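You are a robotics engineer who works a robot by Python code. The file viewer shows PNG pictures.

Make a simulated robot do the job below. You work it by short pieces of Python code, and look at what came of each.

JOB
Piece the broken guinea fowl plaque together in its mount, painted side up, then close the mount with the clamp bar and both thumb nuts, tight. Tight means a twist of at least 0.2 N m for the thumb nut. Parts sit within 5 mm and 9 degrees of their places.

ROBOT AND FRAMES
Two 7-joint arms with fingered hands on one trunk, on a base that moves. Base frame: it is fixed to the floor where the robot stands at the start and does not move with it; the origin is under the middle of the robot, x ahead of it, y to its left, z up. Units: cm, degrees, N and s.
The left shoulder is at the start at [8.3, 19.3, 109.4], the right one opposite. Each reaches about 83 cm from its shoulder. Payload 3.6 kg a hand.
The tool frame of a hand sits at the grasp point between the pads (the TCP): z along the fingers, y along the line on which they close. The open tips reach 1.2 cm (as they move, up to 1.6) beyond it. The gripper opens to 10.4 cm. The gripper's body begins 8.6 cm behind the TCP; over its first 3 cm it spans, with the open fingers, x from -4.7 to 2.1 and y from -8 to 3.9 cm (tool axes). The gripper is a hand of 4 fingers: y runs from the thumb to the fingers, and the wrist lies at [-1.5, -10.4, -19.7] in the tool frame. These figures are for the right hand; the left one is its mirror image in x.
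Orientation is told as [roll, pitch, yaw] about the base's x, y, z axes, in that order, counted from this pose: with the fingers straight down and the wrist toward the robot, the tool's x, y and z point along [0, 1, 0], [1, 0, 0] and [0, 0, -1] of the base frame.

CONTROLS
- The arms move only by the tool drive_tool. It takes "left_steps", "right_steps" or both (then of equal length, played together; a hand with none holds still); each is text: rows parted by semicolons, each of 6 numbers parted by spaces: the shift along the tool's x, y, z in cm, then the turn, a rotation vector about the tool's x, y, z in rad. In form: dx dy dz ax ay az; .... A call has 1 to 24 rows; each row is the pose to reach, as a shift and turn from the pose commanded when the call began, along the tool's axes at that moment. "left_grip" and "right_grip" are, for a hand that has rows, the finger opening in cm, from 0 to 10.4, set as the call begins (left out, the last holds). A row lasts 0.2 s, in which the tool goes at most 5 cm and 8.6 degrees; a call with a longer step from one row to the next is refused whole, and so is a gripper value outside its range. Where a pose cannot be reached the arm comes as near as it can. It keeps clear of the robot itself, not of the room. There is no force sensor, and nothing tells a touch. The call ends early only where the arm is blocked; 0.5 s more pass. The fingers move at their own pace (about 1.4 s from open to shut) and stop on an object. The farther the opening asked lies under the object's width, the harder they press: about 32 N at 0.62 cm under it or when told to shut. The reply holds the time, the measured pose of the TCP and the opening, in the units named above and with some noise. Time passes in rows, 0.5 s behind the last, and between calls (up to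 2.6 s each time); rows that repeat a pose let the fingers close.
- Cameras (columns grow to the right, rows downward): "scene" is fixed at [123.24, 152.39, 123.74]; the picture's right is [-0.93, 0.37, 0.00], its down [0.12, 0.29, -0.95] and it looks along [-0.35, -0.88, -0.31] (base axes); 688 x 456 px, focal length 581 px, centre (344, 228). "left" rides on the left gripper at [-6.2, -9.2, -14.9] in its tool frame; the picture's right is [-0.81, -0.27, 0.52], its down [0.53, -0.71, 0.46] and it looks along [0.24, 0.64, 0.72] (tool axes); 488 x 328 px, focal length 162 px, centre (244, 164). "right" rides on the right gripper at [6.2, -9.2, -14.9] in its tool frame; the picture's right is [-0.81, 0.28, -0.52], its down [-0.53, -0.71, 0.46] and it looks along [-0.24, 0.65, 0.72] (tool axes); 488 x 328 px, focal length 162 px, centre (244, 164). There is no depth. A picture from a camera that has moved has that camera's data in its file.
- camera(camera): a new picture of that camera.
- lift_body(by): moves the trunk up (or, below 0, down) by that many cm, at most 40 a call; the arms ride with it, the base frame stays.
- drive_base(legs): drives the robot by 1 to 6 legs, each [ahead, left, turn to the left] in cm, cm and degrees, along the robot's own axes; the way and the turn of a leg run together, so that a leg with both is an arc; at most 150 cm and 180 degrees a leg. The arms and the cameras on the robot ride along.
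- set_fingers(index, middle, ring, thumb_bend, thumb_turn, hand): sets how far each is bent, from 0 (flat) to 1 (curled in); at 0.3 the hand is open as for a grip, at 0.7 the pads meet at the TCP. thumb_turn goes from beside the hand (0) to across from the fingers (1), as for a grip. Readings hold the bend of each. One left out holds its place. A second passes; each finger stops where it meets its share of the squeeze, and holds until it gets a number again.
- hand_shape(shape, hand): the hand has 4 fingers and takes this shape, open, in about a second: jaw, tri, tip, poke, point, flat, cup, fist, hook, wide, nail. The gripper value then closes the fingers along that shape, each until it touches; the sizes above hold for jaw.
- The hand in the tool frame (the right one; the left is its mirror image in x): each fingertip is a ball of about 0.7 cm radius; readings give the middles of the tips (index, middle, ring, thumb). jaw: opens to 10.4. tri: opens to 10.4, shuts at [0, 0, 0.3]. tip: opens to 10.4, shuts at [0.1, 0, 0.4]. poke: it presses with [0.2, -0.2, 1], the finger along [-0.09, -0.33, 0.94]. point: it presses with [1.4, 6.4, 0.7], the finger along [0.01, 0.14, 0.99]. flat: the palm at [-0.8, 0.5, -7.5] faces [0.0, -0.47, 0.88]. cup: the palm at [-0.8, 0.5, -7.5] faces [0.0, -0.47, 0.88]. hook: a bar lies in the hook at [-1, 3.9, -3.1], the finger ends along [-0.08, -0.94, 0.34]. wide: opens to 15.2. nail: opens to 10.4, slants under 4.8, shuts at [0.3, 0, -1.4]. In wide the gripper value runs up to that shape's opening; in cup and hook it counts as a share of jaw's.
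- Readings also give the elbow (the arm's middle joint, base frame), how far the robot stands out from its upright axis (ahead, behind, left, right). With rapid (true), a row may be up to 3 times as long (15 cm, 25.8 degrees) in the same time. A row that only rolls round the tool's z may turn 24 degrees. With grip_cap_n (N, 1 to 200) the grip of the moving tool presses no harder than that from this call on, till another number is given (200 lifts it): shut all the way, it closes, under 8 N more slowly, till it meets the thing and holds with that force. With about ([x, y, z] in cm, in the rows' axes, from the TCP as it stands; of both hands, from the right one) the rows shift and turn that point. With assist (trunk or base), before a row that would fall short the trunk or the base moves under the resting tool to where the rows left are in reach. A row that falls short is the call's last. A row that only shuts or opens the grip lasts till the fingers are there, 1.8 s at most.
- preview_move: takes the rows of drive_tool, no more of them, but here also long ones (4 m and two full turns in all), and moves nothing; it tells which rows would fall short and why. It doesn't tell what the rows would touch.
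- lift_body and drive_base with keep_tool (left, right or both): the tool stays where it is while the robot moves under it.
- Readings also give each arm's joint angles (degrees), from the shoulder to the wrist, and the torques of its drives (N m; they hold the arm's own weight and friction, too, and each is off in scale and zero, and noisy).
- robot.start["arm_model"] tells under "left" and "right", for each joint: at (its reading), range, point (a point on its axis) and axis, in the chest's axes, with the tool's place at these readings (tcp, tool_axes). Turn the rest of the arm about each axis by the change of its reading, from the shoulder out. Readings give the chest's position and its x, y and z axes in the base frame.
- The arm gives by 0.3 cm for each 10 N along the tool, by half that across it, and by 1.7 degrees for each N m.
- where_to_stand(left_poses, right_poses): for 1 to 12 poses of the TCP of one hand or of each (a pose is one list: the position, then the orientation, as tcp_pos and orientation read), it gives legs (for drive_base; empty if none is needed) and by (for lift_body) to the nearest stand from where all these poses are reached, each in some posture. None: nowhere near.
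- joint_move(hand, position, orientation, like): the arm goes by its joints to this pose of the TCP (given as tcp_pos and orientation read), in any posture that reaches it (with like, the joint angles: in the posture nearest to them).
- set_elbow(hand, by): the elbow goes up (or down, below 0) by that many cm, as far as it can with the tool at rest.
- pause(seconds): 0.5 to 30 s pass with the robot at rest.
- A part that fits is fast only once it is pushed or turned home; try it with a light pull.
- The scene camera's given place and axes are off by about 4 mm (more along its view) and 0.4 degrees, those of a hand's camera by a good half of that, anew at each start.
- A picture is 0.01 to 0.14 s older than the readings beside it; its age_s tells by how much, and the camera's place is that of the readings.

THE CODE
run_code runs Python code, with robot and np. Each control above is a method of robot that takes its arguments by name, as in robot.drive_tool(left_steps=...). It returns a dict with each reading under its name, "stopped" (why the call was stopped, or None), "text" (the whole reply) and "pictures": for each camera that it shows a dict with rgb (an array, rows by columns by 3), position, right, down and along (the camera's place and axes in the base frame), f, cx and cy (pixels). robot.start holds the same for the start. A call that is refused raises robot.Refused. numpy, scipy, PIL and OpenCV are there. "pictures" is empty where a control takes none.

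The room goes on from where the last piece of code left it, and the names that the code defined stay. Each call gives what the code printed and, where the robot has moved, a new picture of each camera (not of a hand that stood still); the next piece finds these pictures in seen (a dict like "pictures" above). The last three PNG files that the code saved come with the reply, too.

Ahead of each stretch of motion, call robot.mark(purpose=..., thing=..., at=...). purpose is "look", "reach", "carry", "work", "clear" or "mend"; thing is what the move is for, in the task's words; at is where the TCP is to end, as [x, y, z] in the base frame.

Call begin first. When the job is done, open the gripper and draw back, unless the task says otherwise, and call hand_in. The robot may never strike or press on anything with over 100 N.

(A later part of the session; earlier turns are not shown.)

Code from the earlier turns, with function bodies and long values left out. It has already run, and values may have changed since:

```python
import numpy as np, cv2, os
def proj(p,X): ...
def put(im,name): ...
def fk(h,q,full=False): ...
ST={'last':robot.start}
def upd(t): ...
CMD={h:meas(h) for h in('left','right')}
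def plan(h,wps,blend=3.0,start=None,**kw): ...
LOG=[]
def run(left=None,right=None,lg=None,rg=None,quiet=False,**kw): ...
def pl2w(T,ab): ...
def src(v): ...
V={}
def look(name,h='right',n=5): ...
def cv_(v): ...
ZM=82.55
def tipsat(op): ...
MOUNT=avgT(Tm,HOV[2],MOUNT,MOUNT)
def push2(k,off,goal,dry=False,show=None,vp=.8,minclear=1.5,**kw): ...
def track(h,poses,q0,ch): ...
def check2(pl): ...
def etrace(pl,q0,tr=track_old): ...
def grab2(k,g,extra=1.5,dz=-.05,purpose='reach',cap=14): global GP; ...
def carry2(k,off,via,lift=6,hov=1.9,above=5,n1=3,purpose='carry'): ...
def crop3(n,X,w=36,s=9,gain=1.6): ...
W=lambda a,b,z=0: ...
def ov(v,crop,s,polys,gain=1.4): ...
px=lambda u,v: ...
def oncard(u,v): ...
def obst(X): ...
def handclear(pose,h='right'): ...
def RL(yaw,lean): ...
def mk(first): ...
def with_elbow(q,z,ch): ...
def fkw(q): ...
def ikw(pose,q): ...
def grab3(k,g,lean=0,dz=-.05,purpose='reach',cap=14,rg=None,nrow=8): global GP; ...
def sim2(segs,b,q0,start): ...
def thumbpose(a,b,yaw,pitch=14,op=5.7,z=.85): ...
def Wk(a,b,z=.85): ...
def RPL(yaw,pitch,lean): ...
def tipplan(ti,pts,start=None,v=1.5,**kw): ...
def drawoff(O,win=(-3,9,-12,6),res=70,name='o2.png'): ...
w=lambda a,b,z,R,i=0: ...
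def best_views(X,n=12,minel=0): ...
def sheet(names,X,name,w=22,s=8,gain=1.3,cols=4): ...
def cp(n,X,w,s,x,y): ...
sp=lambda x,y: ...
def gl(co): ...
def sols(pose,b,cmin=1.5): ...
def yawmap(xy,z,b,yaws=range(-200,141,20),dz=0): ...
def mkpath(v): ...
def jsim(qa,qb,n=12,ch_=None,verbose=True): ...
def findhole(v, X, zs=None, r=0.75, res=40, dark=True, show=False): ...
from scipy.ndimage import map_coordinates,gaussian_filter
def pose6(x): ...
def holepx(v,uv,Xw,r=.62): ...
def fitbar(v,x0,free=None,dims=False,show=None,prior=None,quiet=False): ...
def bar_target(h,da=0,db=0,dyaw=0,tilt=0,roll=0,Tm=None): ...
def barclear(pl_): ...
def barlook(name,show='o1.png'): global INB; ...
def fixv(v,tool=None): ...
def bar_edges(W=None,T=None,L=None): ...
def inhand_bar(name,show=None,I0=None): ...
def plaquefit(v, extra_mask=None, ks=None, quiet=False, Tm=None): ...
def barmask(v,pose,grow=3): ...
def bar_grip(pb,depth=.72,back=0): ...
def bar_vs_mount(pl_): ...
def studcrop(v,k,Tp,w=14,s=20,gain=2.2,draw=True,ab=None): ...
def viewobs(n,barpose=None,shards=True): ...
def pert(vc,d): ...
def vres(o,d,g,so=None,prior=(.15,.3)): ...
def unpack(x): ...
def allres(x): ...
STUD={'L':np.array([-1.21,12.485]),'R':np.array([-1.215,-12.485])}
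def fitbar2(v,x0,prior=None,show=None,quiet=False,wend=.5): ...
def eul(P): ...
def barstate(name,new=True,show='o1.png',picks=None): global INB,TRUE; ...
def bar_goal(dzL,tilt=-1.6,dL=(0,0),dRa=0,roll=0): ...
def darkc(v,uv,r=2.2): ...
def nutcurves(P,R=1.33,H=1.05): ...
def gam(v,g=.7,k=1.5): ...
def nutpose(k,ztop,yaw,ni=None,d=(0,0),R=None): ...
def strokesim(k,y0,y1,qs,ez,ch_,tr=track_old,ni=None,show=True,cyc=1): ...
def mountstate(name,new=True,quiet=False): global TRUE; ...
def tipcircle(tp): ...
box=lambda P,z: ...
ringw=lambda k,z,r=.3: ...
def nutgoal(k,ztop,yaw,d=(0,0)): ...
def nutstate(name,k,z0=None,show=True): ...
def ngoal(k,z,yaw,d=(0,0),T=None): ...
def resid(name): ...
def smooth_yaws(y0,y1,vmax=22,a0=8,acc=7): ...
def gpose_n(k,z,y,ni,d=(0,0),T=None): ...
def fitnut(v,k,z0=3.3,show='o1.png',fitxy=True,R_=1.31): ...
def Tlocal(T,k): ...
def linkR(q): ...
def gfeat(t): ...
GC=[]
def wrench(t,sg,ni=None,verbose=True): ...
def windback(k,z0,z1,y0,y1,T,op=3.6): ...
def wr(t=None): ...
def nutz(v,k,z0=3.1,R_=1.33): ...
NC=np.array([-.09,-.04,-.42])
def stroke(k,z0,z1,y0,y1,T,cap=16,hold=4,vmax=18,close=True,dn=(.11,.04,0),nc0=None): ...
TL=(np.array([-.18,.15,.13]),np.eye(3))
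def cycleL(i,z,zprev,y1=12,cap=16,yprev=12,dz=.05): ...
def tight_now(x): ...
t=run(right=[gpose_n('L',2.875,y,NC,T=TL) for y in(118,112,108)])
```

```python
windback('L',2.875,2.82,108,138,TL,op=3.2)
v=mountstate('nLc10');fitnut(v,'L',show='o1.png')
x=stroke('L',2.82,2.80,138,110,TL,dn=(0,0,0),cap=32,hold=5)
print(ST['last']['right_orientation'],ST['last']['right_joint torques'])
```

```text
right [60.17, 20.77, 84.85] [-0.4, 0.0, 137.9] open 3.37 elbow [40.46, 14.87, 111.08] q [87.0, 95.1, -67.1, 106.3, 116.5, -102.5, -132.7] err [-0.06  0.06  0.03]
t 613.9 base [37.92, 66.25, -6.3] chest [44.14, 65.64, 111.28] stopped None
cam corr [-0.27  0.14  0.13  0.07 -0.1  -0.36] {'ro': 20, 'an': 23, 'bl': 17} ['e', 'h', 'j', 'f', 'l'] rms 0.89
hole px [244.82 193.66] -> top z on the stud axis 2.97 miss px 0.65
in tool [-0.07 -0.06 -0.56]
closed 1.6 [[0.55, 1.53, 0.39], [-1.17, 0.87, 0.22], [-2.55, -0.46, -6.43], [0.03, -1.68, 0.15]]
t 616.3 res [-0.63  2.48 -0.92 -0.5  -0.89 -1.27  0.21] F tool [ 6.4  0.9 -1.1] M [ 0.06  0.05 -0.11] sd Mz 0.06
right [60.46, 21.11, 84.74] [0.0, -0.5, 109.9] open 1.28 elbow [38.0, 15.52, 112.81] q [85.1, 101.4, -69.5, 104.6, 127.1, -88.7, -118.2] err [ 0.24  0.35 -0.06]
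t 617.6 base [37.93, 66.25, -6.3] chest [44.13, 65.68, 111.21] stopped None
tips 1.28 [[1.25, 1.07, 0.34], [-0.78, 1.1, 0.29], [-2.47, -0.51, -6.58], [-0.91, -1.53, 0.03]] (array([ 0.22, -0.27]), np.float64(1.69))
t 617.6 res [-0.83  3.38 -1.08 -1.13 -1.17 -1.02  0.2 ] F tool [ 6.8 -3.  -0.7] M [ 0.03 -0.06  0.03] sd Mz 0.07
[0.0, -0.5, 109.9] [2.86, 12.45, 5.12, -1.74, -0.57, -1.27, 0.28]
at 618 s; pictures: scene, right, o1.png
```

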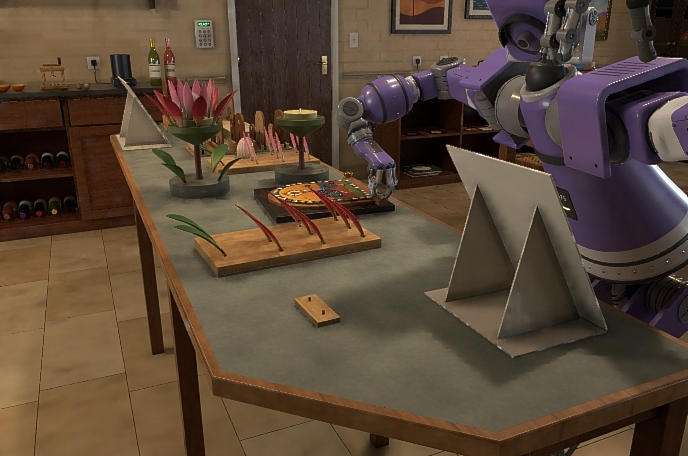

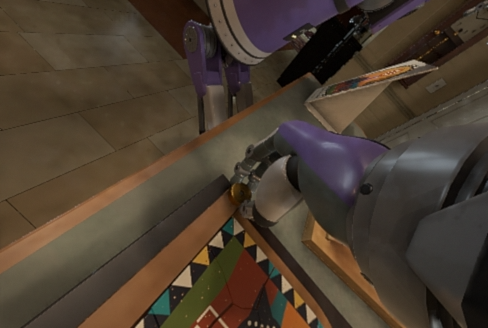

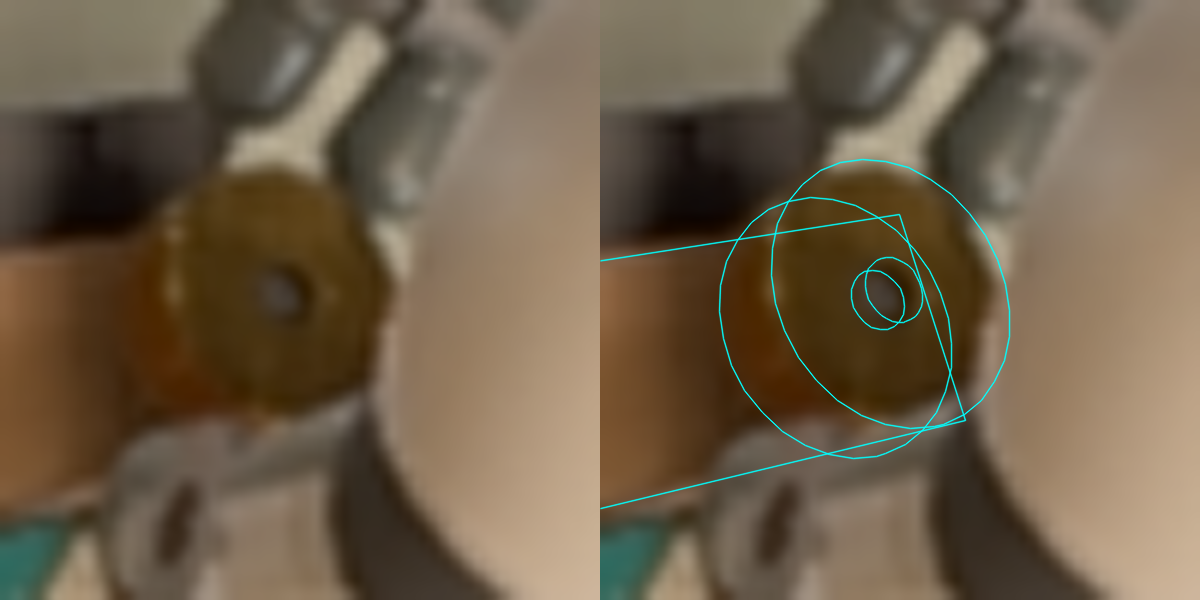

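```python
def JR(t):
    f=gfeat(t);r=np.array([t['right_joint torques'][j]-np.r_[f[j],0]@GC[j][0] for j in range(7)])
    q=np.array(t['right_joint angles']);p,R,pts,axs=fk('right',q,True);X=p+R@np.array([0,-.1,.1])
    return np.c_[np.cross(axs,(X-pts)/100)@R,axs@R],r
J,r=JR(ST['last']);np.set_printoptions(precision=3,suppress=True,linewidth=170);print(J);print([round(g[1],3) for g in GC],[round(g[0][-1],3) for g in GC])
for t in LOG[-34:]:
    if 'right_joint torques' not in t: continue
    J,r=JR(t);x=wrench(t,np.zeros(7),verbose=False);print(t['time'],'yaw',t['right_orientation'][2],'op',t['right_opening'],r.round(2),'F',x[:3].round(1),'M',x[3:].round(2),np.array(t['right_fingertips'])[[0,1,3],0])
np.set_printoptions(precision=2,suppress=True)
```

```text
[[-0.228 -0.111 -0.196  0.444 -0.896 -0.009]
 [ 0.302 -0.194 -0.144  0.548  0.264  0.794]
 [-0.242 -0.136 -0.228  0.575 -0.808 -0.129]
 [-0.045  0.303 -0.006 -0.301 -0.062 -0.952]
 [-0.103  0.179 -0.086 -0.881 -0.364  0.303]
 [-0.194 -0.086  0.059  0.473 -0.704  0.53 ]
 [ 0.037  0.012 -0.009 -0.     0.602  0.799]]
[np.float64(0.394), np.float64(0.425), np.float64(0.164), np.float64(0.19), np.float64(0.067), np.float64(0.079), np.float64(0.042)] [np.float64(-0.048), np.float64(-0.059), np.float64(-0.002), np.float64(-0.032), np.float64(0.004), np.float64(0.007), np.float64(-0.005)]
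542.0 yaw 147.9 op 2.01 [ 0.2   0.25  0.15  0.32  0.28 -0.1   0.02] F [-0.7  0.9 -1.3] M [0.03 0.   0.03] [ 0.93 -0.83 -0.01]
544.7 yaw 11.8 op 1.74 [-0.46  0.71 -0.09  1.08  0.17 -0.27  0.12] F [ 2.4 -1.2 -2.2] M [-0.03 -0.11  0.12] [ 0.82 -1.02 -0.08]
547.9 yaw 147.9 op 3.57 [ 0.45 -0.13  0.14  0.1  -0.11 -0.1   0.04] F [ 0.1 -0.2 -0.7] M [ 0.02  0.09 -0.04] [ 0.91 -0.93  0.02]
549.7 yaw 147.9 op 1.86 [ 0.49  0.81  0.26  0.25  0.3  -0.16 -0.02] F [-0.3  0.8 -2.1] M [ 0.03 -0.07  0.01] [ 0.86 -1.   -0.01]
552.1 yaw 11.9 op 1.7 [-0.52  0.83 -0.4   1.08  0.25 -0.5   0.12] F [ 2.8 -2.3 -2.6] M [-0.06 -0.06  0.11] [ 0.88 -1.05 -0.1 ]
555.6 yaw 148.2 op 3.58 [-0.15  0.59  0.18  0.09 -0.06 -0.07 -0.01] F [ 0.3  0.  -0.7] M [ 0.05 -0.   -0.04] [ 0.96 -0.8   0.02]
557.7 yaw 148.0 op 1.66 [ 0.36  0.63  0.15  0.05 -0.03  0.06 -0.01] F [ 0.1 -0.2 -0.4] M [ 0.05 -0.03  0.  ] [ 0.87 -0.85 -0.09]
560.2 yaw 11.5 op 1.68 [-0.09  0.92 -0.55  0.89  0.03 -0.53  0.09] F [ 2.4 -2.9 -2.5] M [-0.02 -0.08  0.06] [ 0.87 -0.85 -0.1 ]
563.4 yaw 147.9 op 3.64 [-0.18 -0.24 -0.08 -0.37  0.06 -0.03 -0.01] F [ 0.3 -0.2  0.2] M [-0.09 -0.08  0.05] [ 0.84 -0.91  0.06]
565.2 yaw 147.6 op 1.79 [ 0.39  0.43 -0.01 -0.29 -0.23 -0.14  0.05] F [ 1.2 -0.4 -0.4] M [-0.    0.    0.01] [ 0.82 -0.76  0.02]
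567.7 yaw 11.7 op 1.69 [-0.29  0.16 -0.59  0.57  0.19 -0.62  0.1 ] F [ 2.  -2.4 -1.6] M [-0.01  0.07  0.03] [ 0.82 -1.    0.  ]
570.9 yaw 148.2 op 3.65 [-0.2   0.53 -0.14 -0.13  0.05  0.05 -0.03] F [0.3 0.2 0.4] M [-0.   -0.1   0.04] [ 0.82 -0.91 -0.02]
572.8 yaw 147.8 op 1.58 [ 0.48 -0.4   0.01 -0.27 -0.08  0.06 -0.01] F [ 0.1 -0.8  0.2] M [-0.05 -0.01  0.01] [ 1.01 -0.88 -0.01]
575.2 yaw 11.4 op 1.58 [-0.64  1.88 -0.39 -0.05 -0.15 -0.27  0.02] F [ 0.6 -3.9 -3.1] M [-0.01 -0.11  0.08] [ 0.89 -0.97  0.02]
578.5 yaw 147.9 op 3.62 [-0.24  0.3  -0.32 -0.27  0.13  0.09 -0.03] F [0.3 0.3 0.9] M [-0.05 -0.14  0.09] [ 0.92 -1.   -0.05]
580.3 yaw 147.8 op 1.76 [ 0.03  0.48 -0.2   0.49  0.5  -0.15 -0.01] F [-0.8  2.  -1. ] M [ 0.03 -0.07  0.05] [ 0.88 -0.95 -0.06]
582.7 yaw 11.9 op 1.76 [-0.29  1.12 -0.04  1.07  0.15 -0.38  0.15] F [ 2.7 -2.3 -3.8] M [-0.02 -0.1   0.12] [ 0.87 -0.92  0.07]
585.9 yaw 148.2 op 3.61 [-0.26  0.03  0.11  0.09 -0.05 -0.07 -0.02] F [ 0.1  0.  -0.3] M [ 0.02  0.03 -0.06] [ 0.85 -0.91 -0.02]
587.7 yaw 148.0 op 1.86 [ 0.49 -0.02  0.24  0.16  0.18  0.03  0.  ] F [-0.7  0.1 -1. ] M [0.01 0.   0.02] [ 0.93 -0.98  0.06]
590.1 yaw 11.5 op 1.84 [-0.38  0.85 -0.34  1.01  0.07 -0.53  0.1 ] F [ 2.6 -2.7 -2.8] M [-0.01 -0.07  0.05] [ 0.87 -0.88 -0.16]
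593.3 yaw 147.9 op 3.78 [-0.04 -0.33  0.27  0.29 -0.05 -0.09 -0.04] F [-0.3 -0.1 -0.7] M [ 0.03  0.1  -0.13] [ 0.87 -0.9  -0.03]
595.5 yaw 147.9 op 1.78 [-0.51  0.44 -0.77  0.43  0.49 -0.43  0.05] F [ 0.1  3.2 -0.2] M [-0.01 -0.06  0.06] [ 0.87 -0.99 -0.03]
597.3 yaw 79.9 op 1.65 [-0.37 -0.98 -0.24  0.64  0.29 -0.44  0.16] F [ 1.2  1.7 -0.6] M [0.04 0.11 0.01] [ 0.87 -0.99 -0.18]
599.0 yaw 12.4 op 1.71 [-0.33  0.01  0.06  0.05  0.31 -0.11  0.19] F [ 0.7 -0.5 -1.5] M [0.01 0.08 0.16] [ 0.8  -0.8  -0.48]
602.3 yaw 147.8 op 3.72 [-0.06  0.37  0.09 -0.05  0.05  0.09 -0.04] F [-0.  -0.2 -0. ] M [ 0.01 -0.07  0.02] [ 0.75 -0.9  -0.01]
604.3 yaw 147.7 op 1.8 [ 0.57  0.18  0.11 -0.02 -0.09  0.18 -0.03] F [-0.2 -0.7  0.2] M [ 0.03 -0.01 -0.01] [ 0.88 -0.85 -0.06]
605.5 yaw 117.9 op 1.61 [ 0.74 -1.29  0.62 -0.23  0.56  1.38 -0.08] F [-5.  -0.7  2.4] M [-0.09 -0.14  0.3 ] [ 0.91 -0.88 -0.5 ]
607.5 yaw 139.9 op 3.35 [-0.33  0.06  0.11  0.08 -0.06 -0.02  0.04] F [ 0.  -0.  -0.2] M [0.03 0.05 0.  ] [ 0.8  -0.9  -0.04]
609.6 yaw 139.8 op 1.64 [ 0.38  0.73 -0.02 -0.59 -0.4   0.01  0.01] F [ 1.5 -1.4  0.3] M [-0.01 -0.06  0.02] [ 0.93 -0.85 -0.11]
610.7 yaw 122.2 op 1.37 [ 0.58 -0.99  0.54 -0.41  0.33  0.66  0.06] F [-2.6 -0.9  0.2] M [-0.09 -0.03  0.24] [ 0.92 -0.9  -0.21]
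611.8 yaw 108.1 op 1.32 [ 0.57 -0.33  0.59 -1.02 -0.14  0.79  0.11] F [-2.2 -2.4  0.8] M [-0.05  0.    0.29] [ 1.06 -0.41 -0.35]
613.9 yaw 137.9 op 3.37 [-0.24 -0.36 -0.1  -0.12  0.02  0.02  0.02] F [-0.1 -0.   0.4] M [-0.04  0.    0.03] [ 0.98 -0.93  0.  ]
616.3 yaw 137.8 op 1.6 [-0.63  2.48 -0.92 -0.5  -0.89 -1.27  0.21] F [ 6.4  0.9 -1.1] M [ 0.06  0.05 -0.11] [ 0.55 -1.17  0.03]
617.6 yaw 109.9 op 1.28 [-0.83  3.38 -1.08 -1.13 -1.17 -1.02  0.2 ] F [ 6.8 -3.  -0.7] M [ 0.03 -0.06  0.03] [ 1.25 -0.78 -0.91]
at 618 s; pictures: none, as the robot has not moved
```

```python
for t in LOG[-10:]:
    print(t['time'],t['right_opening'],t['right_bend'],t['right_fingertips'])
print([ (t['time'],t['right_bend'],t['right_fingertips'][3]) for t in LOG if 'right_bend' in t and t['right_bend'][4]<.93][:20])
print([k for k in robot.start.keys()])
```

```text
602.3 3.72 [0.56, 0.56, 0.95, 0.56, 1.0] [[0.75, 2.47, 0.38], [-0.9, 2.5, 0.44], [-2.46, -0.61, -5.51], [-0.01, -2.64, 0.34]]
604.3 1.8 [0.65, 0.65, 0.99, 0.61, 1.0] [[0.88, 1.33, 0.44], [-0.85, 1.44, 0.43], [-2.57, -0.67, -6.14], [-0.06, -2.05, 0.25]]
605.5 1.61 [0.68, 0.64, 1.0, 0.62, 1.0] [[0.91, 0.99, 0.34], [-0.88, 1.47, 0.33], [-2.46, -0.39, -6.6], [-0.5, -1.95, 0.29]]
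607.5 3.35 [0.57, 0.58, 0.95, 0.57, 1.0] [[0.8, 2.4, 0.42], [-0.9, 2.28, 0.39], [-2.52, -0.67, -5.47], [-0.04, -2.4, 0.23]]
609.6 1.64 [0.64, 0.65, 1.0, 0.62, 1.0] [[0.93, 1.38, 0.46], [-0.85, 1.36, 0.43], [-2.44, -0.63, -6.39], [-0.11, -1.92, 0.24]]
610.7 1.37 [0.67, 0.64, 1.0, 0.62, 1.0] [[0.92, 1.07, 0.33], [-0.9, 1.47, 0.5], [-2.51, -0.38, -6.67], [-0.21, -1.89, 0.17]]
611.8 1.32 [0.68, 0.63, 1.0, 0.62, 1.0] [[1.06, 1.05, 0.2], [-0.41, 1.48, 0.4], [-2.51, -0.38, -6.67], [-0.35, -1.87, 0.15]]
613.9 3.37 [0.57, 0.57, 0.95, 0.57, 1.0] [[0.98, 2.33, 0.34], [-0.93, 2.33, 0.39], [-2.55, -0.7, -5.63], [0.0, -2.27, 0.27]]
616.3 1.6 [0.64, 0.7, 1.0, 0.62, 1.0] [[0.55, 1.53, 0.39], [-1.17, 0.87, 0.22], [-2.55, -0.46, -6.43], [0.03, -1.68, 0.15]]
617.6 1.28 [0.68, 0.68, 1.0, 0.62, 1.0] [[1.25, 1.07, 0.34], [-0.78, 1.1, 0.29], [-2.47, -0.51, -6.58], [-0.91, -1.53, 0.03]]
[]
['stopped', 'text', 'time', 'left_tcp_pos', 'left_orientation', 'left_opening', 'left_shape', 'left_bend', 'left_fingertips', 'left_joint angles', 'left_joint torques', 'left_elbow', 'right_tcp_pos', 'right_orientation', 'right_opening', 'right_shape', 'right_bend', 'right_fingertips', 'right_joint angles', 'right_joint torques', 'right_elbow', 'trunk travel left (down, up)', 'robot x, y, heading', 'stands out', 'chest position', 'chest axes', 'pictures', 'arm_model']
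at 618 s; pictures: none, as the robot has not moved
```

```python
run(right=[gpose_n('L',2.82,110,NC,T=TL)]*1+[gpose_n('L',2.86+.3*i/4,110+30*f,NC,T=TL) for i,f in enumerate([0,.2,.48,.76,1.0])],rg=3.8,grip_cap_n=22)
print(ST['last']['right_bend'],ST['last']['right_fingertips'])
t=upd(robot.set_fingers(hand='right',thumb_turn=0.9));LOG.append(t);print(t['stopped'],t['right_shape'],t['right_bend'],t['right_fingertips']);wr()
```

```text
right [60.14, 20.8, 85.14] [-0.2, 0.0, 140.1] open 3.85 elbow [40.63, 15.08, 110.91] q [84.8, 94.8, -64.3, 106.6, 116.0, -103.7, -133.8] err [-0.09  0.09 -0.02]
t 620.2 base [37.92, 66.25, -6.3] chest [44.07, 65.63, 111.21] stopped None
[0.56, 0.55, 0.95, 0.55, 1.0] [[0.93, 2.52, 0.45], [-0.88, 2.58, 0.42], [-2.54, -0.73, -5.4], [-0.05, -2.83, 0.26]]
None fingers [0.56, 0.55, 0.95, 0.55, 0.93] [[0.93, 2.52, 0.45], [-0.88, 2.58, 0.42], [-2.54, -0.73, -5.4], [1.3, -2.7, 0.26]]
t 621.0 res [ 0.27  0.72  0.02 -0.09  0.01 -0.01  0.02] F tool [ 0.4 -0.  -0.4] M [ 0.02 -0.06  0.06] sd Mz 0.06
at 621 s; pictures: scene, right
```

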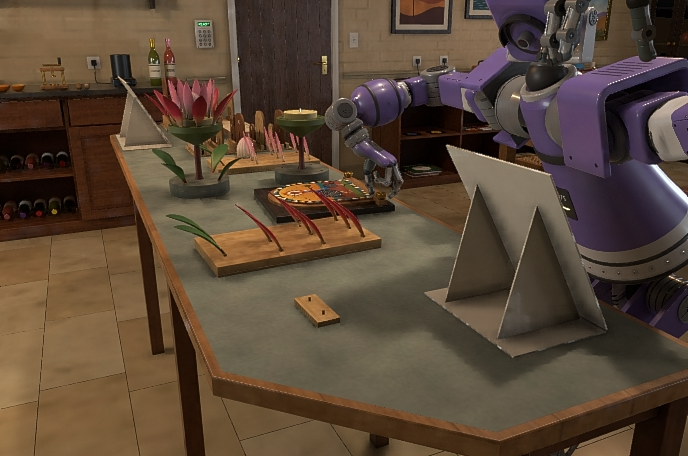

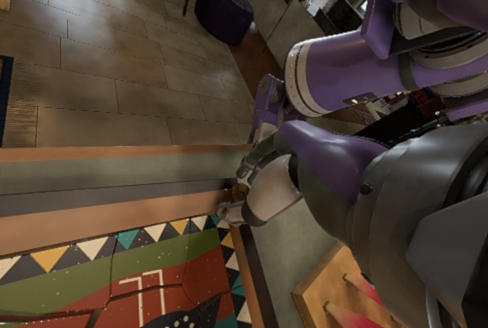

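```python
t=upd(robot.set_fingers(hand='right',thumb_turn=0.955));LOG.append(t);print(t['right_bend'],t['right_fingertips'])
if .35<t['right_fingertips'][3][0]<.9:
    t=run(right=[gpose_n('L',2.88,140,NC+np.array([.1,0,0]),T=TL)]);wr();print(t['right_shape'],t['right_fingertips'])
    t=upd(robot.set_fingers(hand='right',index=.7,middle=.7,thumb_bend=.7));LOG.append(t);print(t['stopped'],t['right_opening'],t['right_bend'],t['right_fingertips']);wr()
```

```text
[0.56, 0.55, 0.95, 0.54, 0.97] [[0.93, 2.52, 0.45], [-0.88, 2.58, 0.42], [-2.54, -0.73, -5.4], [0.59, -2.83, 0.33]]
right [60.2, 20.77, 84.75] [-0.1, -0.1, 140.0] open 3.89 elbow [41.16, 14.93, 110.95] q [84.6, 94.6, -64.6, 106.6, 115.8, -103.2, -133.6] err [-0.09 -0.01 -0.13]
t 622.4 base [37.92, 66.25, -6.3] chest [44.12, 65.7, 111.27] stopped None
t 622.4 res [-0.14  0.01 -0.17  0.14 -0.07  0.04  0.03] F tool [-0.   0.2  0.7] M [0.04 0.04 0.01] sd Mz 0.06
fingers [[0.93, 2.52, 0.45], [-0.88, 2.58, 0.42], [-2.54, -0.73, -5.4], [0.59, -2.83, 0.33]]
None 1.84 [0.58, 0.6, 0.95, 0.69, 0.99] [[0.7, 1.79, 0.74], [-1.25, 1.54, 0.76], [-2.54, -0.73, -5.4], [0.68, -1.49, 0.53]]
t 623.7 res [-1.5  -1.23 -1.95  1.17  0.87 -0.38  0.  ] F tool [-1.   5.9  3.3] M [-0.06 -0.03  0.02] sd Mz 0.06
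at 624 s; pictures: scene, right
```

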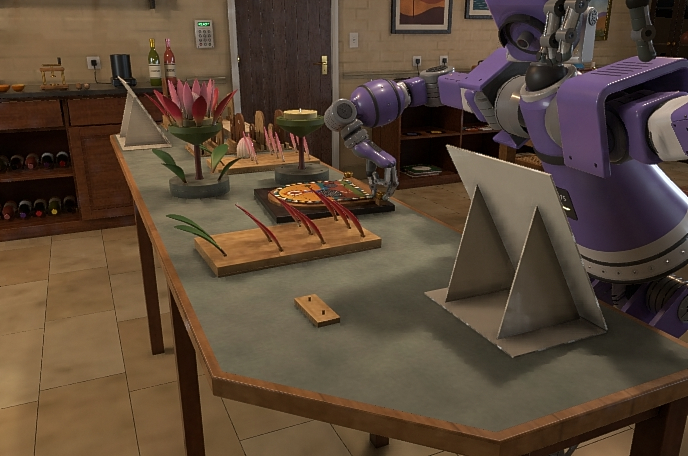

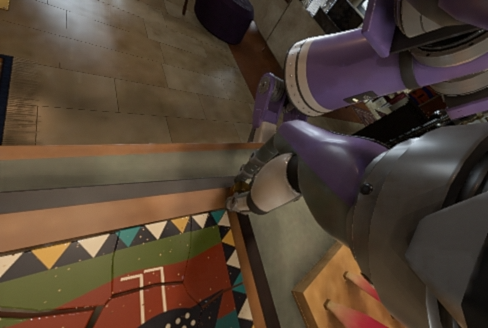

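```python
nc=NC+np.array([.1,0,0])
t=run(right=[gpose_n('L',z,y,nc,T=TL) for z,y in[(2.98,140),(3.0,135),(3.0,128),(3.0,122)]]);print(t['right_bend'],t['right_fingertips']);x=wr()
J,r=JR(t);print('S',(r[6]-J[6,:3]@x[:3]).round(2))
```

```text
right [60.22, 20.6, 85.08] [0.1, 0.5, 122.3] open 1.72 elbow [38.83, 15.6, 111.89] q [86.0, 99.0, -67.0, 105.2, 122.3, -96.0, -124.1] err [-0.08 -0.19  0.08]
t 625.0 base [37.92, 66.24, -6.3] chest [44.15, 65.6, 110.72] stopped None
[0.59, 0.6, 0.95, 0.7, 0.99] [[0.85, 1.72, 0.77], [-1.2, 1.64, 0.7], [-2.54, -0.73, -5.4], [0.51, -1.47, 0.71]]
t 625.0 res [-1.29 -0.24 -1.42  1.21  1.1  -0.4   0.14] F tool [0.2 6.  1.2] M [-0.07 -0.13  0.22] sd Mz 0.07
S 0.07
at 625 s; pictures: scene, right
```

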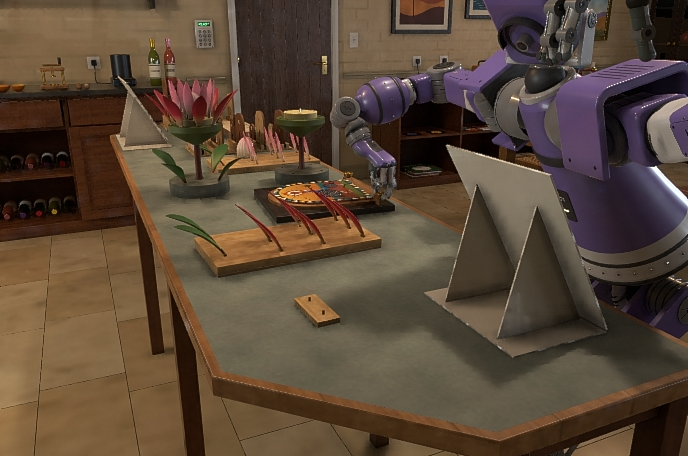

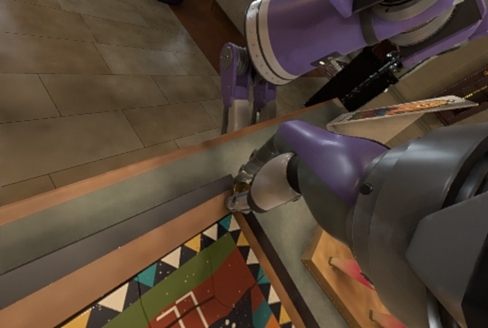

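```python
def nuttop(v,k='L',z=2.95,R=1.7,s=60,c=None):
    vt=v['vt'];n=int(2*R*s);a=(np.arange(n)+.5)/s-R;A,B=np.meshgrid(-a,-a,indexing='ij')
    P=np.c_[pl2w(MOUNT,STUD[k]+np.c_[A.ravel(),B.ravel()]),np.full(n*n,ZM+z)];uv=proj(vt,P);im=src(v).astype(float)
    return np.stack([map_coordinates(im[...,ch_],[uv[:,1]-.5,uv[:,0]-.5],order=3).reshape(n,n) for ch_ in range(3)],-1)
names=['nL1b','nLc2','nLc3','nLc4','nLc5','nLc6','nLc7','nLc8','nLc10'];zs_=[3.17,3.13,3.09,3.05,3.02,2.98,2.95,2.91,2.88]
T_=[nuttop(V[n],z=z) for n,z in zip(names,zs_)]
def enh(t_):
    g=t_[...,0];m_=np.median(g[70:130,70:130]);return np.clip(t_/m_*110,0,255)
def enh2(t_):
    g=t_[...,:2].mean(-1);g=gaussian_filter(g,3)/gaussian_filter(g,22);return np.repeat(np.clip(128+(g-1)*900,0,255)[...,None],3,-1)
row=lambda f,ts:np.hstack([f(t_) for t_ in ts]+[np.zeros_like(ts[0])]*(5-len(ts)))
put(np.vstack([row(enh,T_[:5]),row(enh2,T_[:5]),row(enh,T_[5:]),row(enh2,T_[5:])]).astype(np.uint8),'o1.png')
```

```text
at 625 s; pictures: o1.png
```

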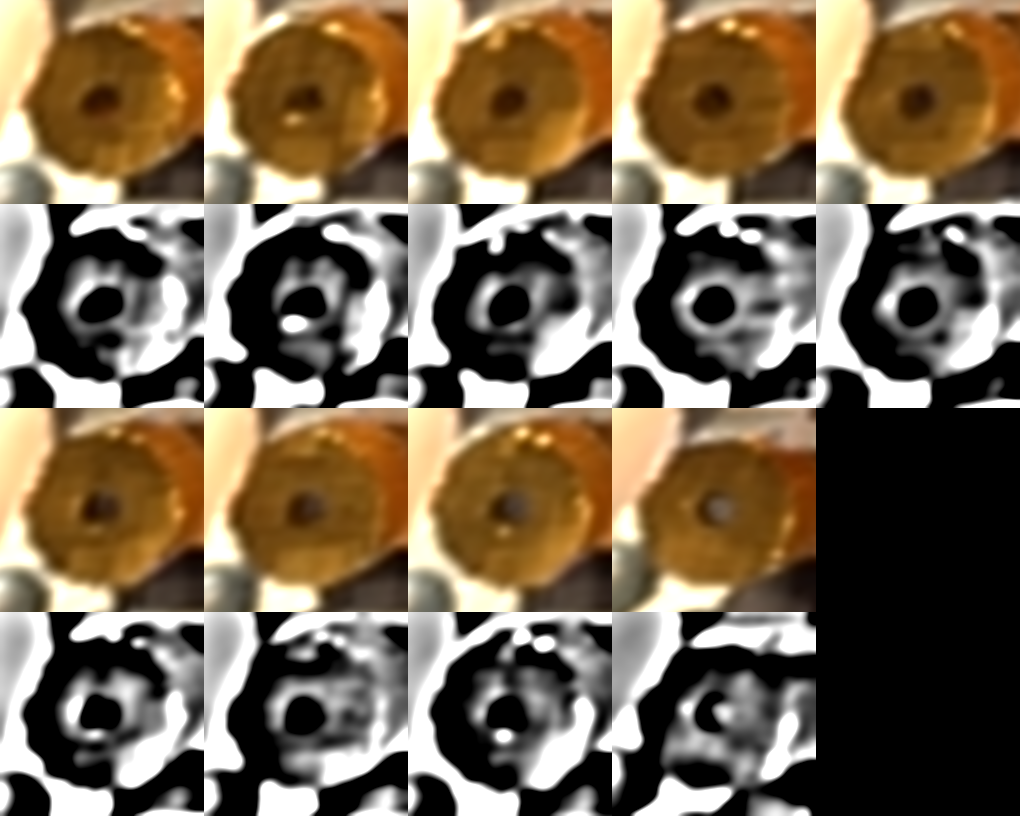

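```python
def twist(t=None):
    t=t or ST['last'];J,r=JR(t);sd=np.array([g[1] for g in GC]);pr=np.array([15,15,15,.08,.05,1]);A=np.r_[J/sd[:,None],np.diag(1/pr)];C=np.linalg.inv(A.T@A);x=C@A.T@np.r_[r/sd,np.zeros(6)]
    print(t['time'],'F',x[:3].round(1),'M',x[3:].round(2),'sd',np.sqrt(C[5,5]).round(3),'S/.8',((r[6]-J[6,:3]@x[:3])/.8).round(2),'tips',np.array(t['right_fingertips'])[[0,1,3]].tolist(),np.round(tipcircle(t['right_fingertips'])[1],2));return x
t=upd(robot.set_fingers(hand='right',index=.75,middle=.75,thumb_bend=.82));LOG.append(t);print(t['stopped'],t['right_opening'],t['right_bend']);wr();twist();print()
for t in LOG[-50:]:
    if 'right_joint torques' in t and (t['time']>597 or 509<t['time']<513): twist(t)
```

```text
None 1.64 [0.59, 0.62, 0.95, 0.69, 0.97]
t 625.8 res [-0.72  0.72 -1.21  0.75  0.56 -1.13  0.29] F tool [ 3.2  4.7 -1.6] M [-0.03 -0.01  0.14] sd Mz 0.07
625.8 F [ 3.2  4.7 -1.6] M [-0.02 -0.    0.13] sd 0.052 S/.8 0.13 tips [[0.85, 1.72, 0.77], [-1.12, 1.5, 0.76], [0.87, -1.43, 0.57]] 1.78

597.3 F [ 1.6  1.6 -0.6] M [0.03 0.02 0.05] sd 0.052 S/.8 0.1 tips [[0.87, 1.58, 0.43], [-0.99, 1.5, 0.29], [-0.18, -1.68, 0.33]] 1.75
599.0 F [ 0.9 -0.6 -1.6] M [0.01 0.02 0.2 ] sd 0.055 S/.8 0.19 tips [[0.8, 1.34, 0.41], [-0.8, 1.55, 0.47], [-0.48, -1.74, 0.29]] 1.71
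602.3 F [-0.3 -0.2 -0. ] M [-0.   -0.02 -0.  ] sd 0.053 S/.8 -0.03 tips [[0.75, 2.47, 0.38], [-0.9, 2.5, 0.44], [-0.01, -2.64, 0.34]] 2.63
604.3 F [-0.2 -0.8  0.2] M [ 0.02 -0.   -0.01] sd 0.053 S/.8 -0.01 tips [[0.88, 1.33, 0.44], [-0.85, 1.44, 0.43], [-0.06, -2.05, 0.25]] 1.83
605.5 F [-5.5 -0.6  2.4] M [-0.06 -0.03  0.26] sd 0.052 S/.8 0.19 tips [[0.91, 0.99, 0.34], [-0.88, 1.47, 0.33], [-0.5, -1.95, 0.29]] 1.75
607.5 F [ 0.2 -0.1 -0.1] M [0.02 0.01 0.02] sd 0.053 S/.8 0.04 tips [[0.8, 2.4, 0.42], [-0.9, 2.28, 0.39], [-0.04, -2.4, 0.23]] 2.45
609.6 F [ 1.3 -1.4  0.3] M [-0.01 -0.02  0.  ] sd 0.053 S/.8 -0.02 tips [[0.93, 1.38, 0.46], [-0.85, 1.36, 0.43], [-0.11, -1.92, 0.24]] 1.77
610.7 F [-2.7 -0.8  0.2] M [-0.05 -0.01  0.23] sd 0.052 S/.8 0.21 tips [[0.92, 1.07, 0.33], [-0.9, 1.47, 0.5], [-0.21, -1.89, 0.17]] 1.73
611.8 F [-2.2 -2.3  0.7] M [-0.03 -0.    0.29] sd 0.052 S/.8 0.28 tips [[1.06, 1.05, 0.2], [-0.41, 1.48, 0.4], [-0.35, -1.87, 0.15]] 1.7
613.9 F [-0.   0.1  0.4] M [-0.02 -0.    0.03] sd 0.053 S/.8 0.03 tips [[0.98, 2.33, 0.34], [-0.93, 2.33, 0.39], [0.0, -2.27, 0.27]] 2.4
616.3 F [ 6.5  0.8 -1.1] M [ 0.03  0.01 -0.09] sd 0.053 S/.8 -0.06 tips [[0.55, 1.53, 0.39], [-1.17, 0.87, 0.22], [0.03, -1.68, 0.15]] 1.63
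617.6 F [ 6.6 -3.1 -0.7] M [ 0.01 -0.01  0.  ] sd 0.052 S/.8 -0.02 tips [[1.25, 1.07, 0.34], [-0.78, 1.1, 0.29], [-0.91, -1.53, 0.03]] 1.69
620.2 F [ 0.2 -0.1 -0.8] M [ 0.03  0.02 -0.05] sd 0.053 S/.8 -0.02 tips [[0.93, 2.52, 0.45], [-0.88, 2.58, 0.42], [-0.05, -2.83, 0.26]] 2.77
621.0 F [ 0.2 -0.1 -0.4] M [ 0.   -0.01  0.04] sd 0.053 S/.8 0.01 tips [[0.93, 2.52, 0.45], [-0.88, 2.58, 0.42], [1.3, -2.7, 0.26]] 2.87
621.9 F [ 0.1 -0.1 -0.3] M [-0.   -0.01  0.01] sd 0.053 S/.8 -0.01 tips [[0.93, 2.52, 0.45], [-0.88, 2.58, 0.42], [0.59, -2.83, 0.33]] 2.8
622.4 F [0.1 0.2 0.7] M [0.02 0.01 0.02] sd 0.053 S/.8 0.04 tips [[0.93, 2.52, 0.45], [-0.88, 2.58, 0.42], [0.59, -2.83, 0.33]] 2.8
623.7 F [-1.1  6.   3.3] M [-0.03 -0.01  0.01] sd 0.053 S/.8 -0.0 tips [[0.7, 1.79, 0.74], [-1.25, 1.54, 0.76], [0.68, -1.49, 0.53]] 1.81
625.0 F [-0.2  6.   1.2] M [-0.05 -0.03  0.17] sd 0.052 S/.8 0.11 tips [[0.85, 1.72, 0.77], [-1.2, 1.64, 0.7], [0.51, -1.47, 0.71]] 1.79
625.8 F [ 3.2  4.7 -1.6] M [-0.02 -0.    0.13] sd 0.052 S/.8 0.13 tips [[0.85, 1.72, 0.77], [-1.12, 1.5, 0.76], [0.87, -1.43, 0.57]] 1.78
at 626 s; pictures: scene
```

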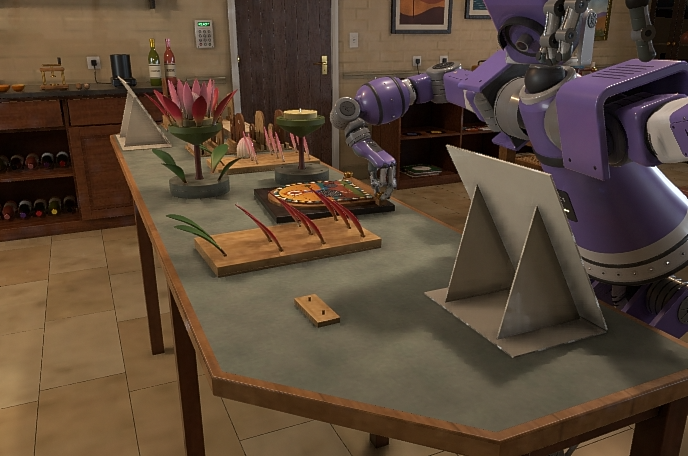

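```python
t=run(right=[gpose_n('L',z,y,nc,T=TL) for z,y in[(3.0,117),(3.0,110),(3.0,104),(3.0,100)]]);print(t['right_bend']);x=wr();twist()
```

```text
right [59.75, 20.98, 84.93] [0.2, -0.2, 100.3] open 0.01 elbow [36.23, 16.26, 114.12] q [84.7, 105.3, -70.4, 105.8, 130.4, -83.8, -113.4] err [-0.57  0.19 -0.07]
t 627.1 base [37.91, 66.24, -6.3] chest [44.13, 65.66, 110.74] stopped None
[0.62, 0.63, 0.95, 0.76, 0.96]
t 627.1 res [ 2.83 -0.79  2.79 -0.9   0.82  1.83 -0.23] F tool [-8.2 -1.8 -2.6] M [-0.1  -0.13  0.21] sd Mz 0.07
627.1 F [-8.6 -1.7 -2.6] M [-0.07 -0.03  0.17] sd 0.052 S/.8 0.1 tips [[0.69, 1.38, 0.55], [-1.05, 1.35, 0.55], [1.46, 0.65, -0.38]] 1.86
at 627 s; pictures: scene, right
```

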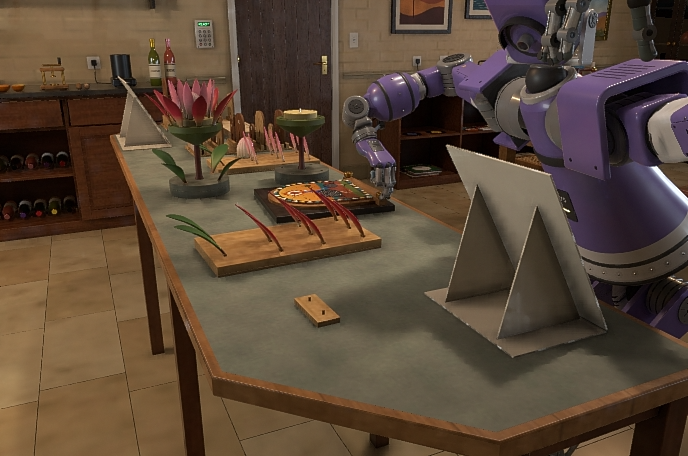

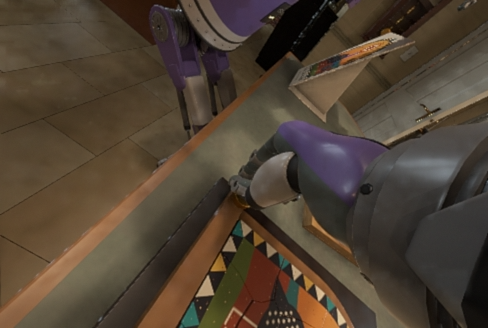

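```python
p,R=CMD['right'];d=np.r_[(np.array(ST['last']['right_tcp_pos'])-p-np.array([-.1,.06,0]))[:2],0];print(d)
robot.mark(purpose='mend',thing='second thumb nut (thumb slid off)',at=list(gpose_n('L',2.87,140,NC,T=TL)[0].round(1)))
t=run(right=[(p+d*.9+[0,0,.15],R),(p+d*1.2+[0,0,1.1],R),(p+d*1.1+[0,0,2.1],R)]);twist()
pl=plan('right',[gpose_n('L',5.0,140,NC,T=TL)],w=8.3,v0=3,v1=2.5)
t=run(right=pl,rg=3.8,grip_cap_n=24);print(len(pl),t['right_shape'],t['right_bend']);twist()
v=mountstate('nLc11');fitnut(v,'L',z0=2.9,show='o1.png')
```

```text
[-0.47  0.13  0.  ]
right [59.76, 20.99, 87.18] [-0.1, 0.0, 100.0] open 0.03 elbow [35.26, 16.17, 114.49] q [85.6, 107.3, -67.9, 107.3, 131.7, -85.9, -111.8] err [-0.04  0.06  0.08]
t 628.1 base [37.92, 66.24, -6.3] chest [44.16, 65.71, 110.8] stopped None
628.1 F [ 0.2 -0.3 -0.9] M [-0.03  0.   -0.01] sd 0.052 S/.8 -0.01 tips [[0.76, 1.69, 0.71], [-1.04, 0.29, 0.18], [1.22, 1.17, -0.7]] 1.22
right [60.01, 20.88, 87.01] [-0.3, -0.2, 140.2] open 3.94 elbow [40.5, 15.34, 111.36] q [84.7, 96.0, -60.5, 107.5, 118.0, -106.7, -132.4] err [-0.22  0.17  0.01]
t 629.7 base [37.92, 66.25, -6.3] chest [44.16, 65.71, 110.8] stopped None
6 tri [0.55, 0.55, 0.95, 0.55, 1.0]
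629.7 F [ 0.2 -0.1 -0.1] M [ 0.01  0.01 -0.09] sd 0.053 S/.8 -0.07 tips [[0.98, 2.62, 0.45], [-0.81, 2.59, 0.39], [0.07, -2.82, 0.25]] 2.79
cam corr [-0.32  0.04  0.01  0.61  0.12 -0.75] {'ro': 22, 'an': 25, 'bl': 19} ['e', 'j', 'f', 'l'] rms 0.6
hole px [235.69 200.27] -> top z on the stud axis 3.0 miss px 1.29
in tool [-0.03 -0.14  1.59]
at 630 s; pictures: scene, right, o1.png
```

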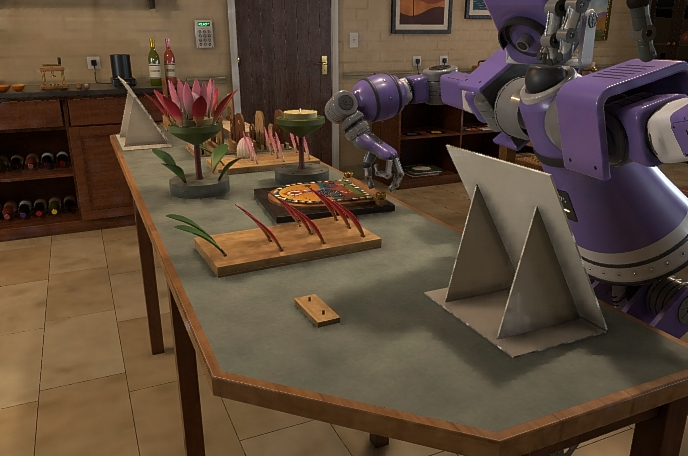

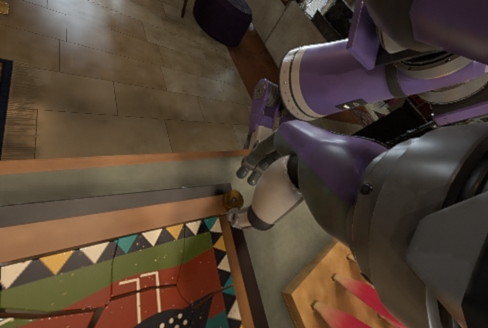

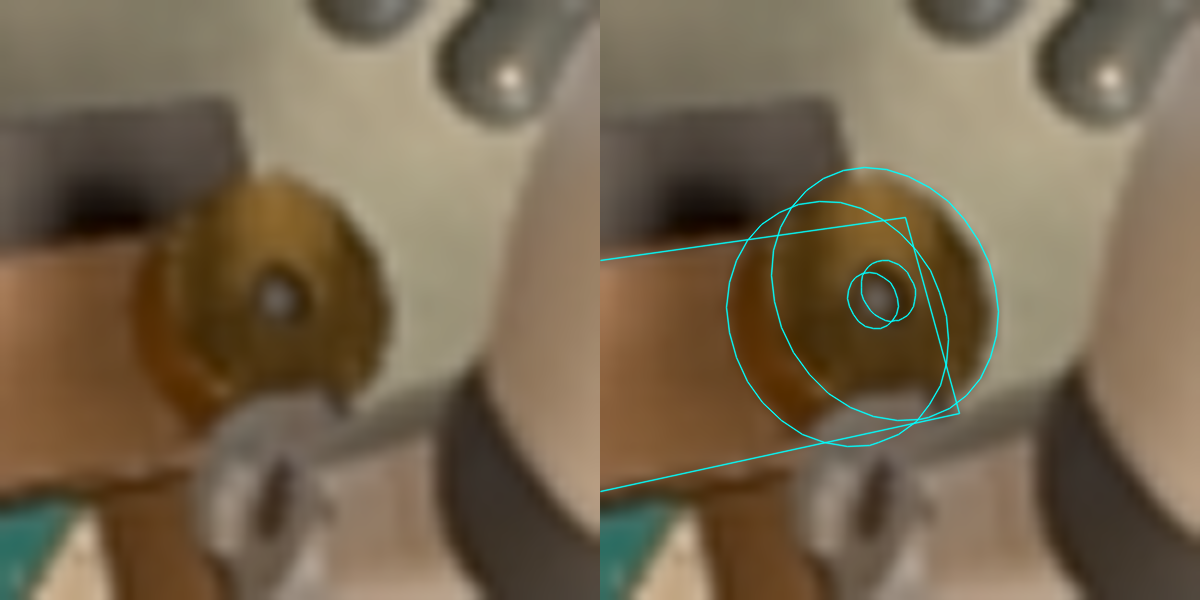

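```python
robot.mark(purpose='work',thing='second thumb nut',at=list(gpose_n('L',2.87,105,NC,T=TL)[0].round(1)))
run(right=[gpose_n('L',z,140,NC,T=TL) for z in(4.2,3.3,2.88)],quiet=True);twist()
run(right=[gpose_n('L',2.88,140,NC,T=TL)]*5,rg=0,grip_cap_n=22,quiet=True);twist()
t=run(right=[gpose_n('L',2.875,y,NC,T=TL) for y in(124,106)]);wr();twist()
```

```text
630.6 F [ 0.3 -0.4 -0.7] M [-0.03 -0.    0.  ] sd 0.053 S/.8 -0.0 tips [[0.98, 2.62, 0.45], [-0.81, 2.59, 0.39], [0.07, -2.82, 0.25]] 2.79
632.7 F [ 0.6  0.1 -0. ] M [-0.   -0.01  0.  ] sd 0.053 S/.8 -0.02 tips [[0.79, 1.46, 0.43], [-0.93, 1.39, 0.39], [-0.11, -1.95, 0.24]] 1.8
right [59.81, 20.77, 84.87] [0.4, -0.1, 105.9] open 1.73 elbow [37.13, 15.97, 113.31] q [85.7, 103.0, -70.4, 105.1, 127.9, -87.2, -115.9] err [-0.41  0.01 -0.  ]
t 633.6 base [37.9, 66.24, -6.3] chest [44.15, 65.72, 111.06] stopped None
t 633.6 res [ 1.74 -1.48  1.24  0.08  0.88  1.38 -0.11] F tool [-6.2  0.7  0.3] M [-0.07 -0.1   0.24] sd Mz 0.07
633.6 F [-6.5  0.8  0.3] M [-0.05 -0.02  0.21] sd 0.052 S/.8 0.15 tips [[0.82, 1.18, 0.29], [-0.95, 1.52, 0.42], [-0.45, -1.89, 0.21]] 1.76
at 634 s; pictures: scene, right
```

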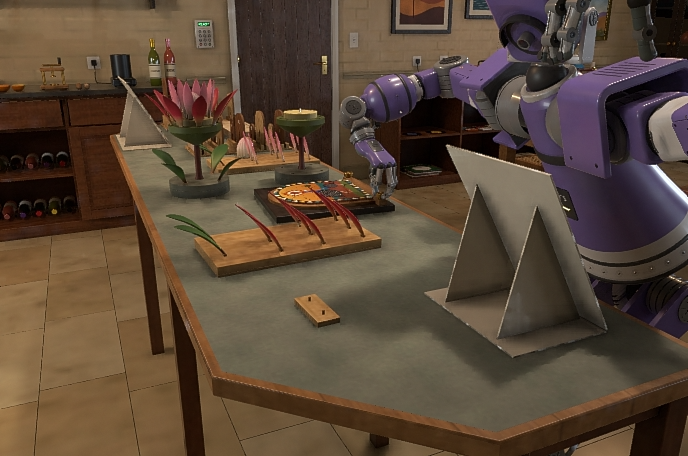

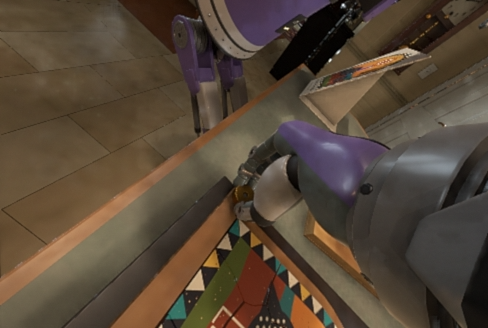

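```python
t=run(right=[gpose_n('L',2.875,y,NC+np.array([dx,0,0]),T=TL) for y,dx in((102,-.1),(98,-.19),(94,-.26))]);wr();twist()
```

```text
right [59.81, 20.8, 84.86] [0.1, -0.2, 94.1] open 1.64 elbow [35.53, 16.29, 114.48] q [85.3, 106.9, -72.6, 106.1, 132.2, -79.9, -110.8] err [-0.15  0.03 -0.02]
t 634.6 base [37.92, 66.25, -6.3] chest [44.15, 65.59, 110.95] stopped None
t 634.6 res [ 0.46  0.52 -0.68  0.27  0.51 -0.17  0.18] F tool [ 1.3  1.7 -0.1] M [-0.12 -0.13  0.27] sd Mz 0.07
634.6 F [ 0.9  1.9 -0.1] M [-0.07 -0.03  0.22] sd 0.052 S/.8 0.15 tips [[0.86, 1.09, 0.29], [-0.75, 1.62, 0.44], [-0.45, -1.89, 0.21]] 1.77
at 635 s; pictures: scene, right
```

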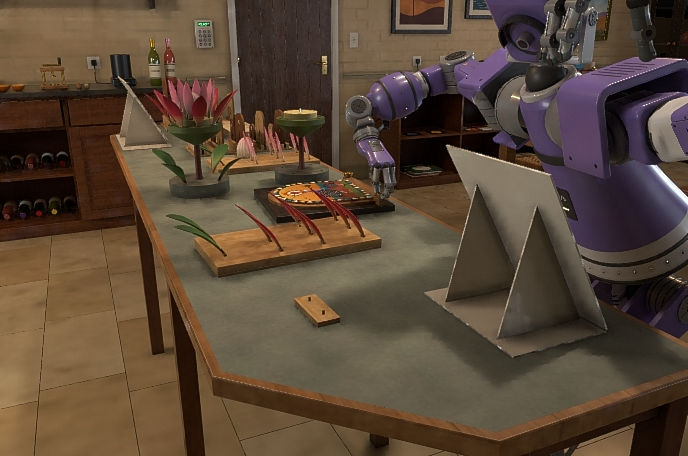

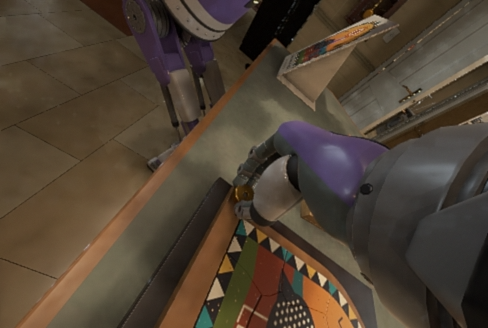

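```python
v0=fixv(look('g94',n=20))
nc=NC+np.array([-.24,0,0])
t=run(right=[gpose_n('L',2.87,y,nc,T=TL) for y in(88,78,68,58,52)]);wr();twist()
v1=fixv(look('g52',n=20))
def crop(v):
    vc=cv_(v);vv=dict(vc);vv['rgb']=v['rgb'];vv['f32']=src(v);return ov(gam(vv,.6,1.7),(225,177,261,211),17,[],1)
put(np.hstack([crop(v0),crop(v1)]),'o1.png')
```

```text
right [60.01, 21.46, 84.78] [0.4, -0.1, 52.0] open 1.54 elbow [30.44, 19.4, 118.66] q [84.5, 120.1, -80.5, 116.9, 140.4, -50.3, -87.7] err [-0.07  0.47 -0.09]
t 636.1 base [37.92, 66.26, -6.3] chest [44.14, 65.83, 111.13] stopped None
t 636.1 res [ 0.44  2.61  0.76 -2.76 -0.78  0.86 -0.08] F tool [-3.6 -5.3 -1.7] M [ 0.02 -0.05  0.16] sd Mz 0.07
636.1 F [-3.8 -5.3 -1.6] M [ 0.01 -0.01  0.14] sd 0.053 S/.8 0.14 tips [[0.89, 0.67, 0.19], [-0.91, 1.27, 0.29], [1.28, -0.24, -0.34]] 1.78
at 636 s; pictures: scene, right, o1.png
```

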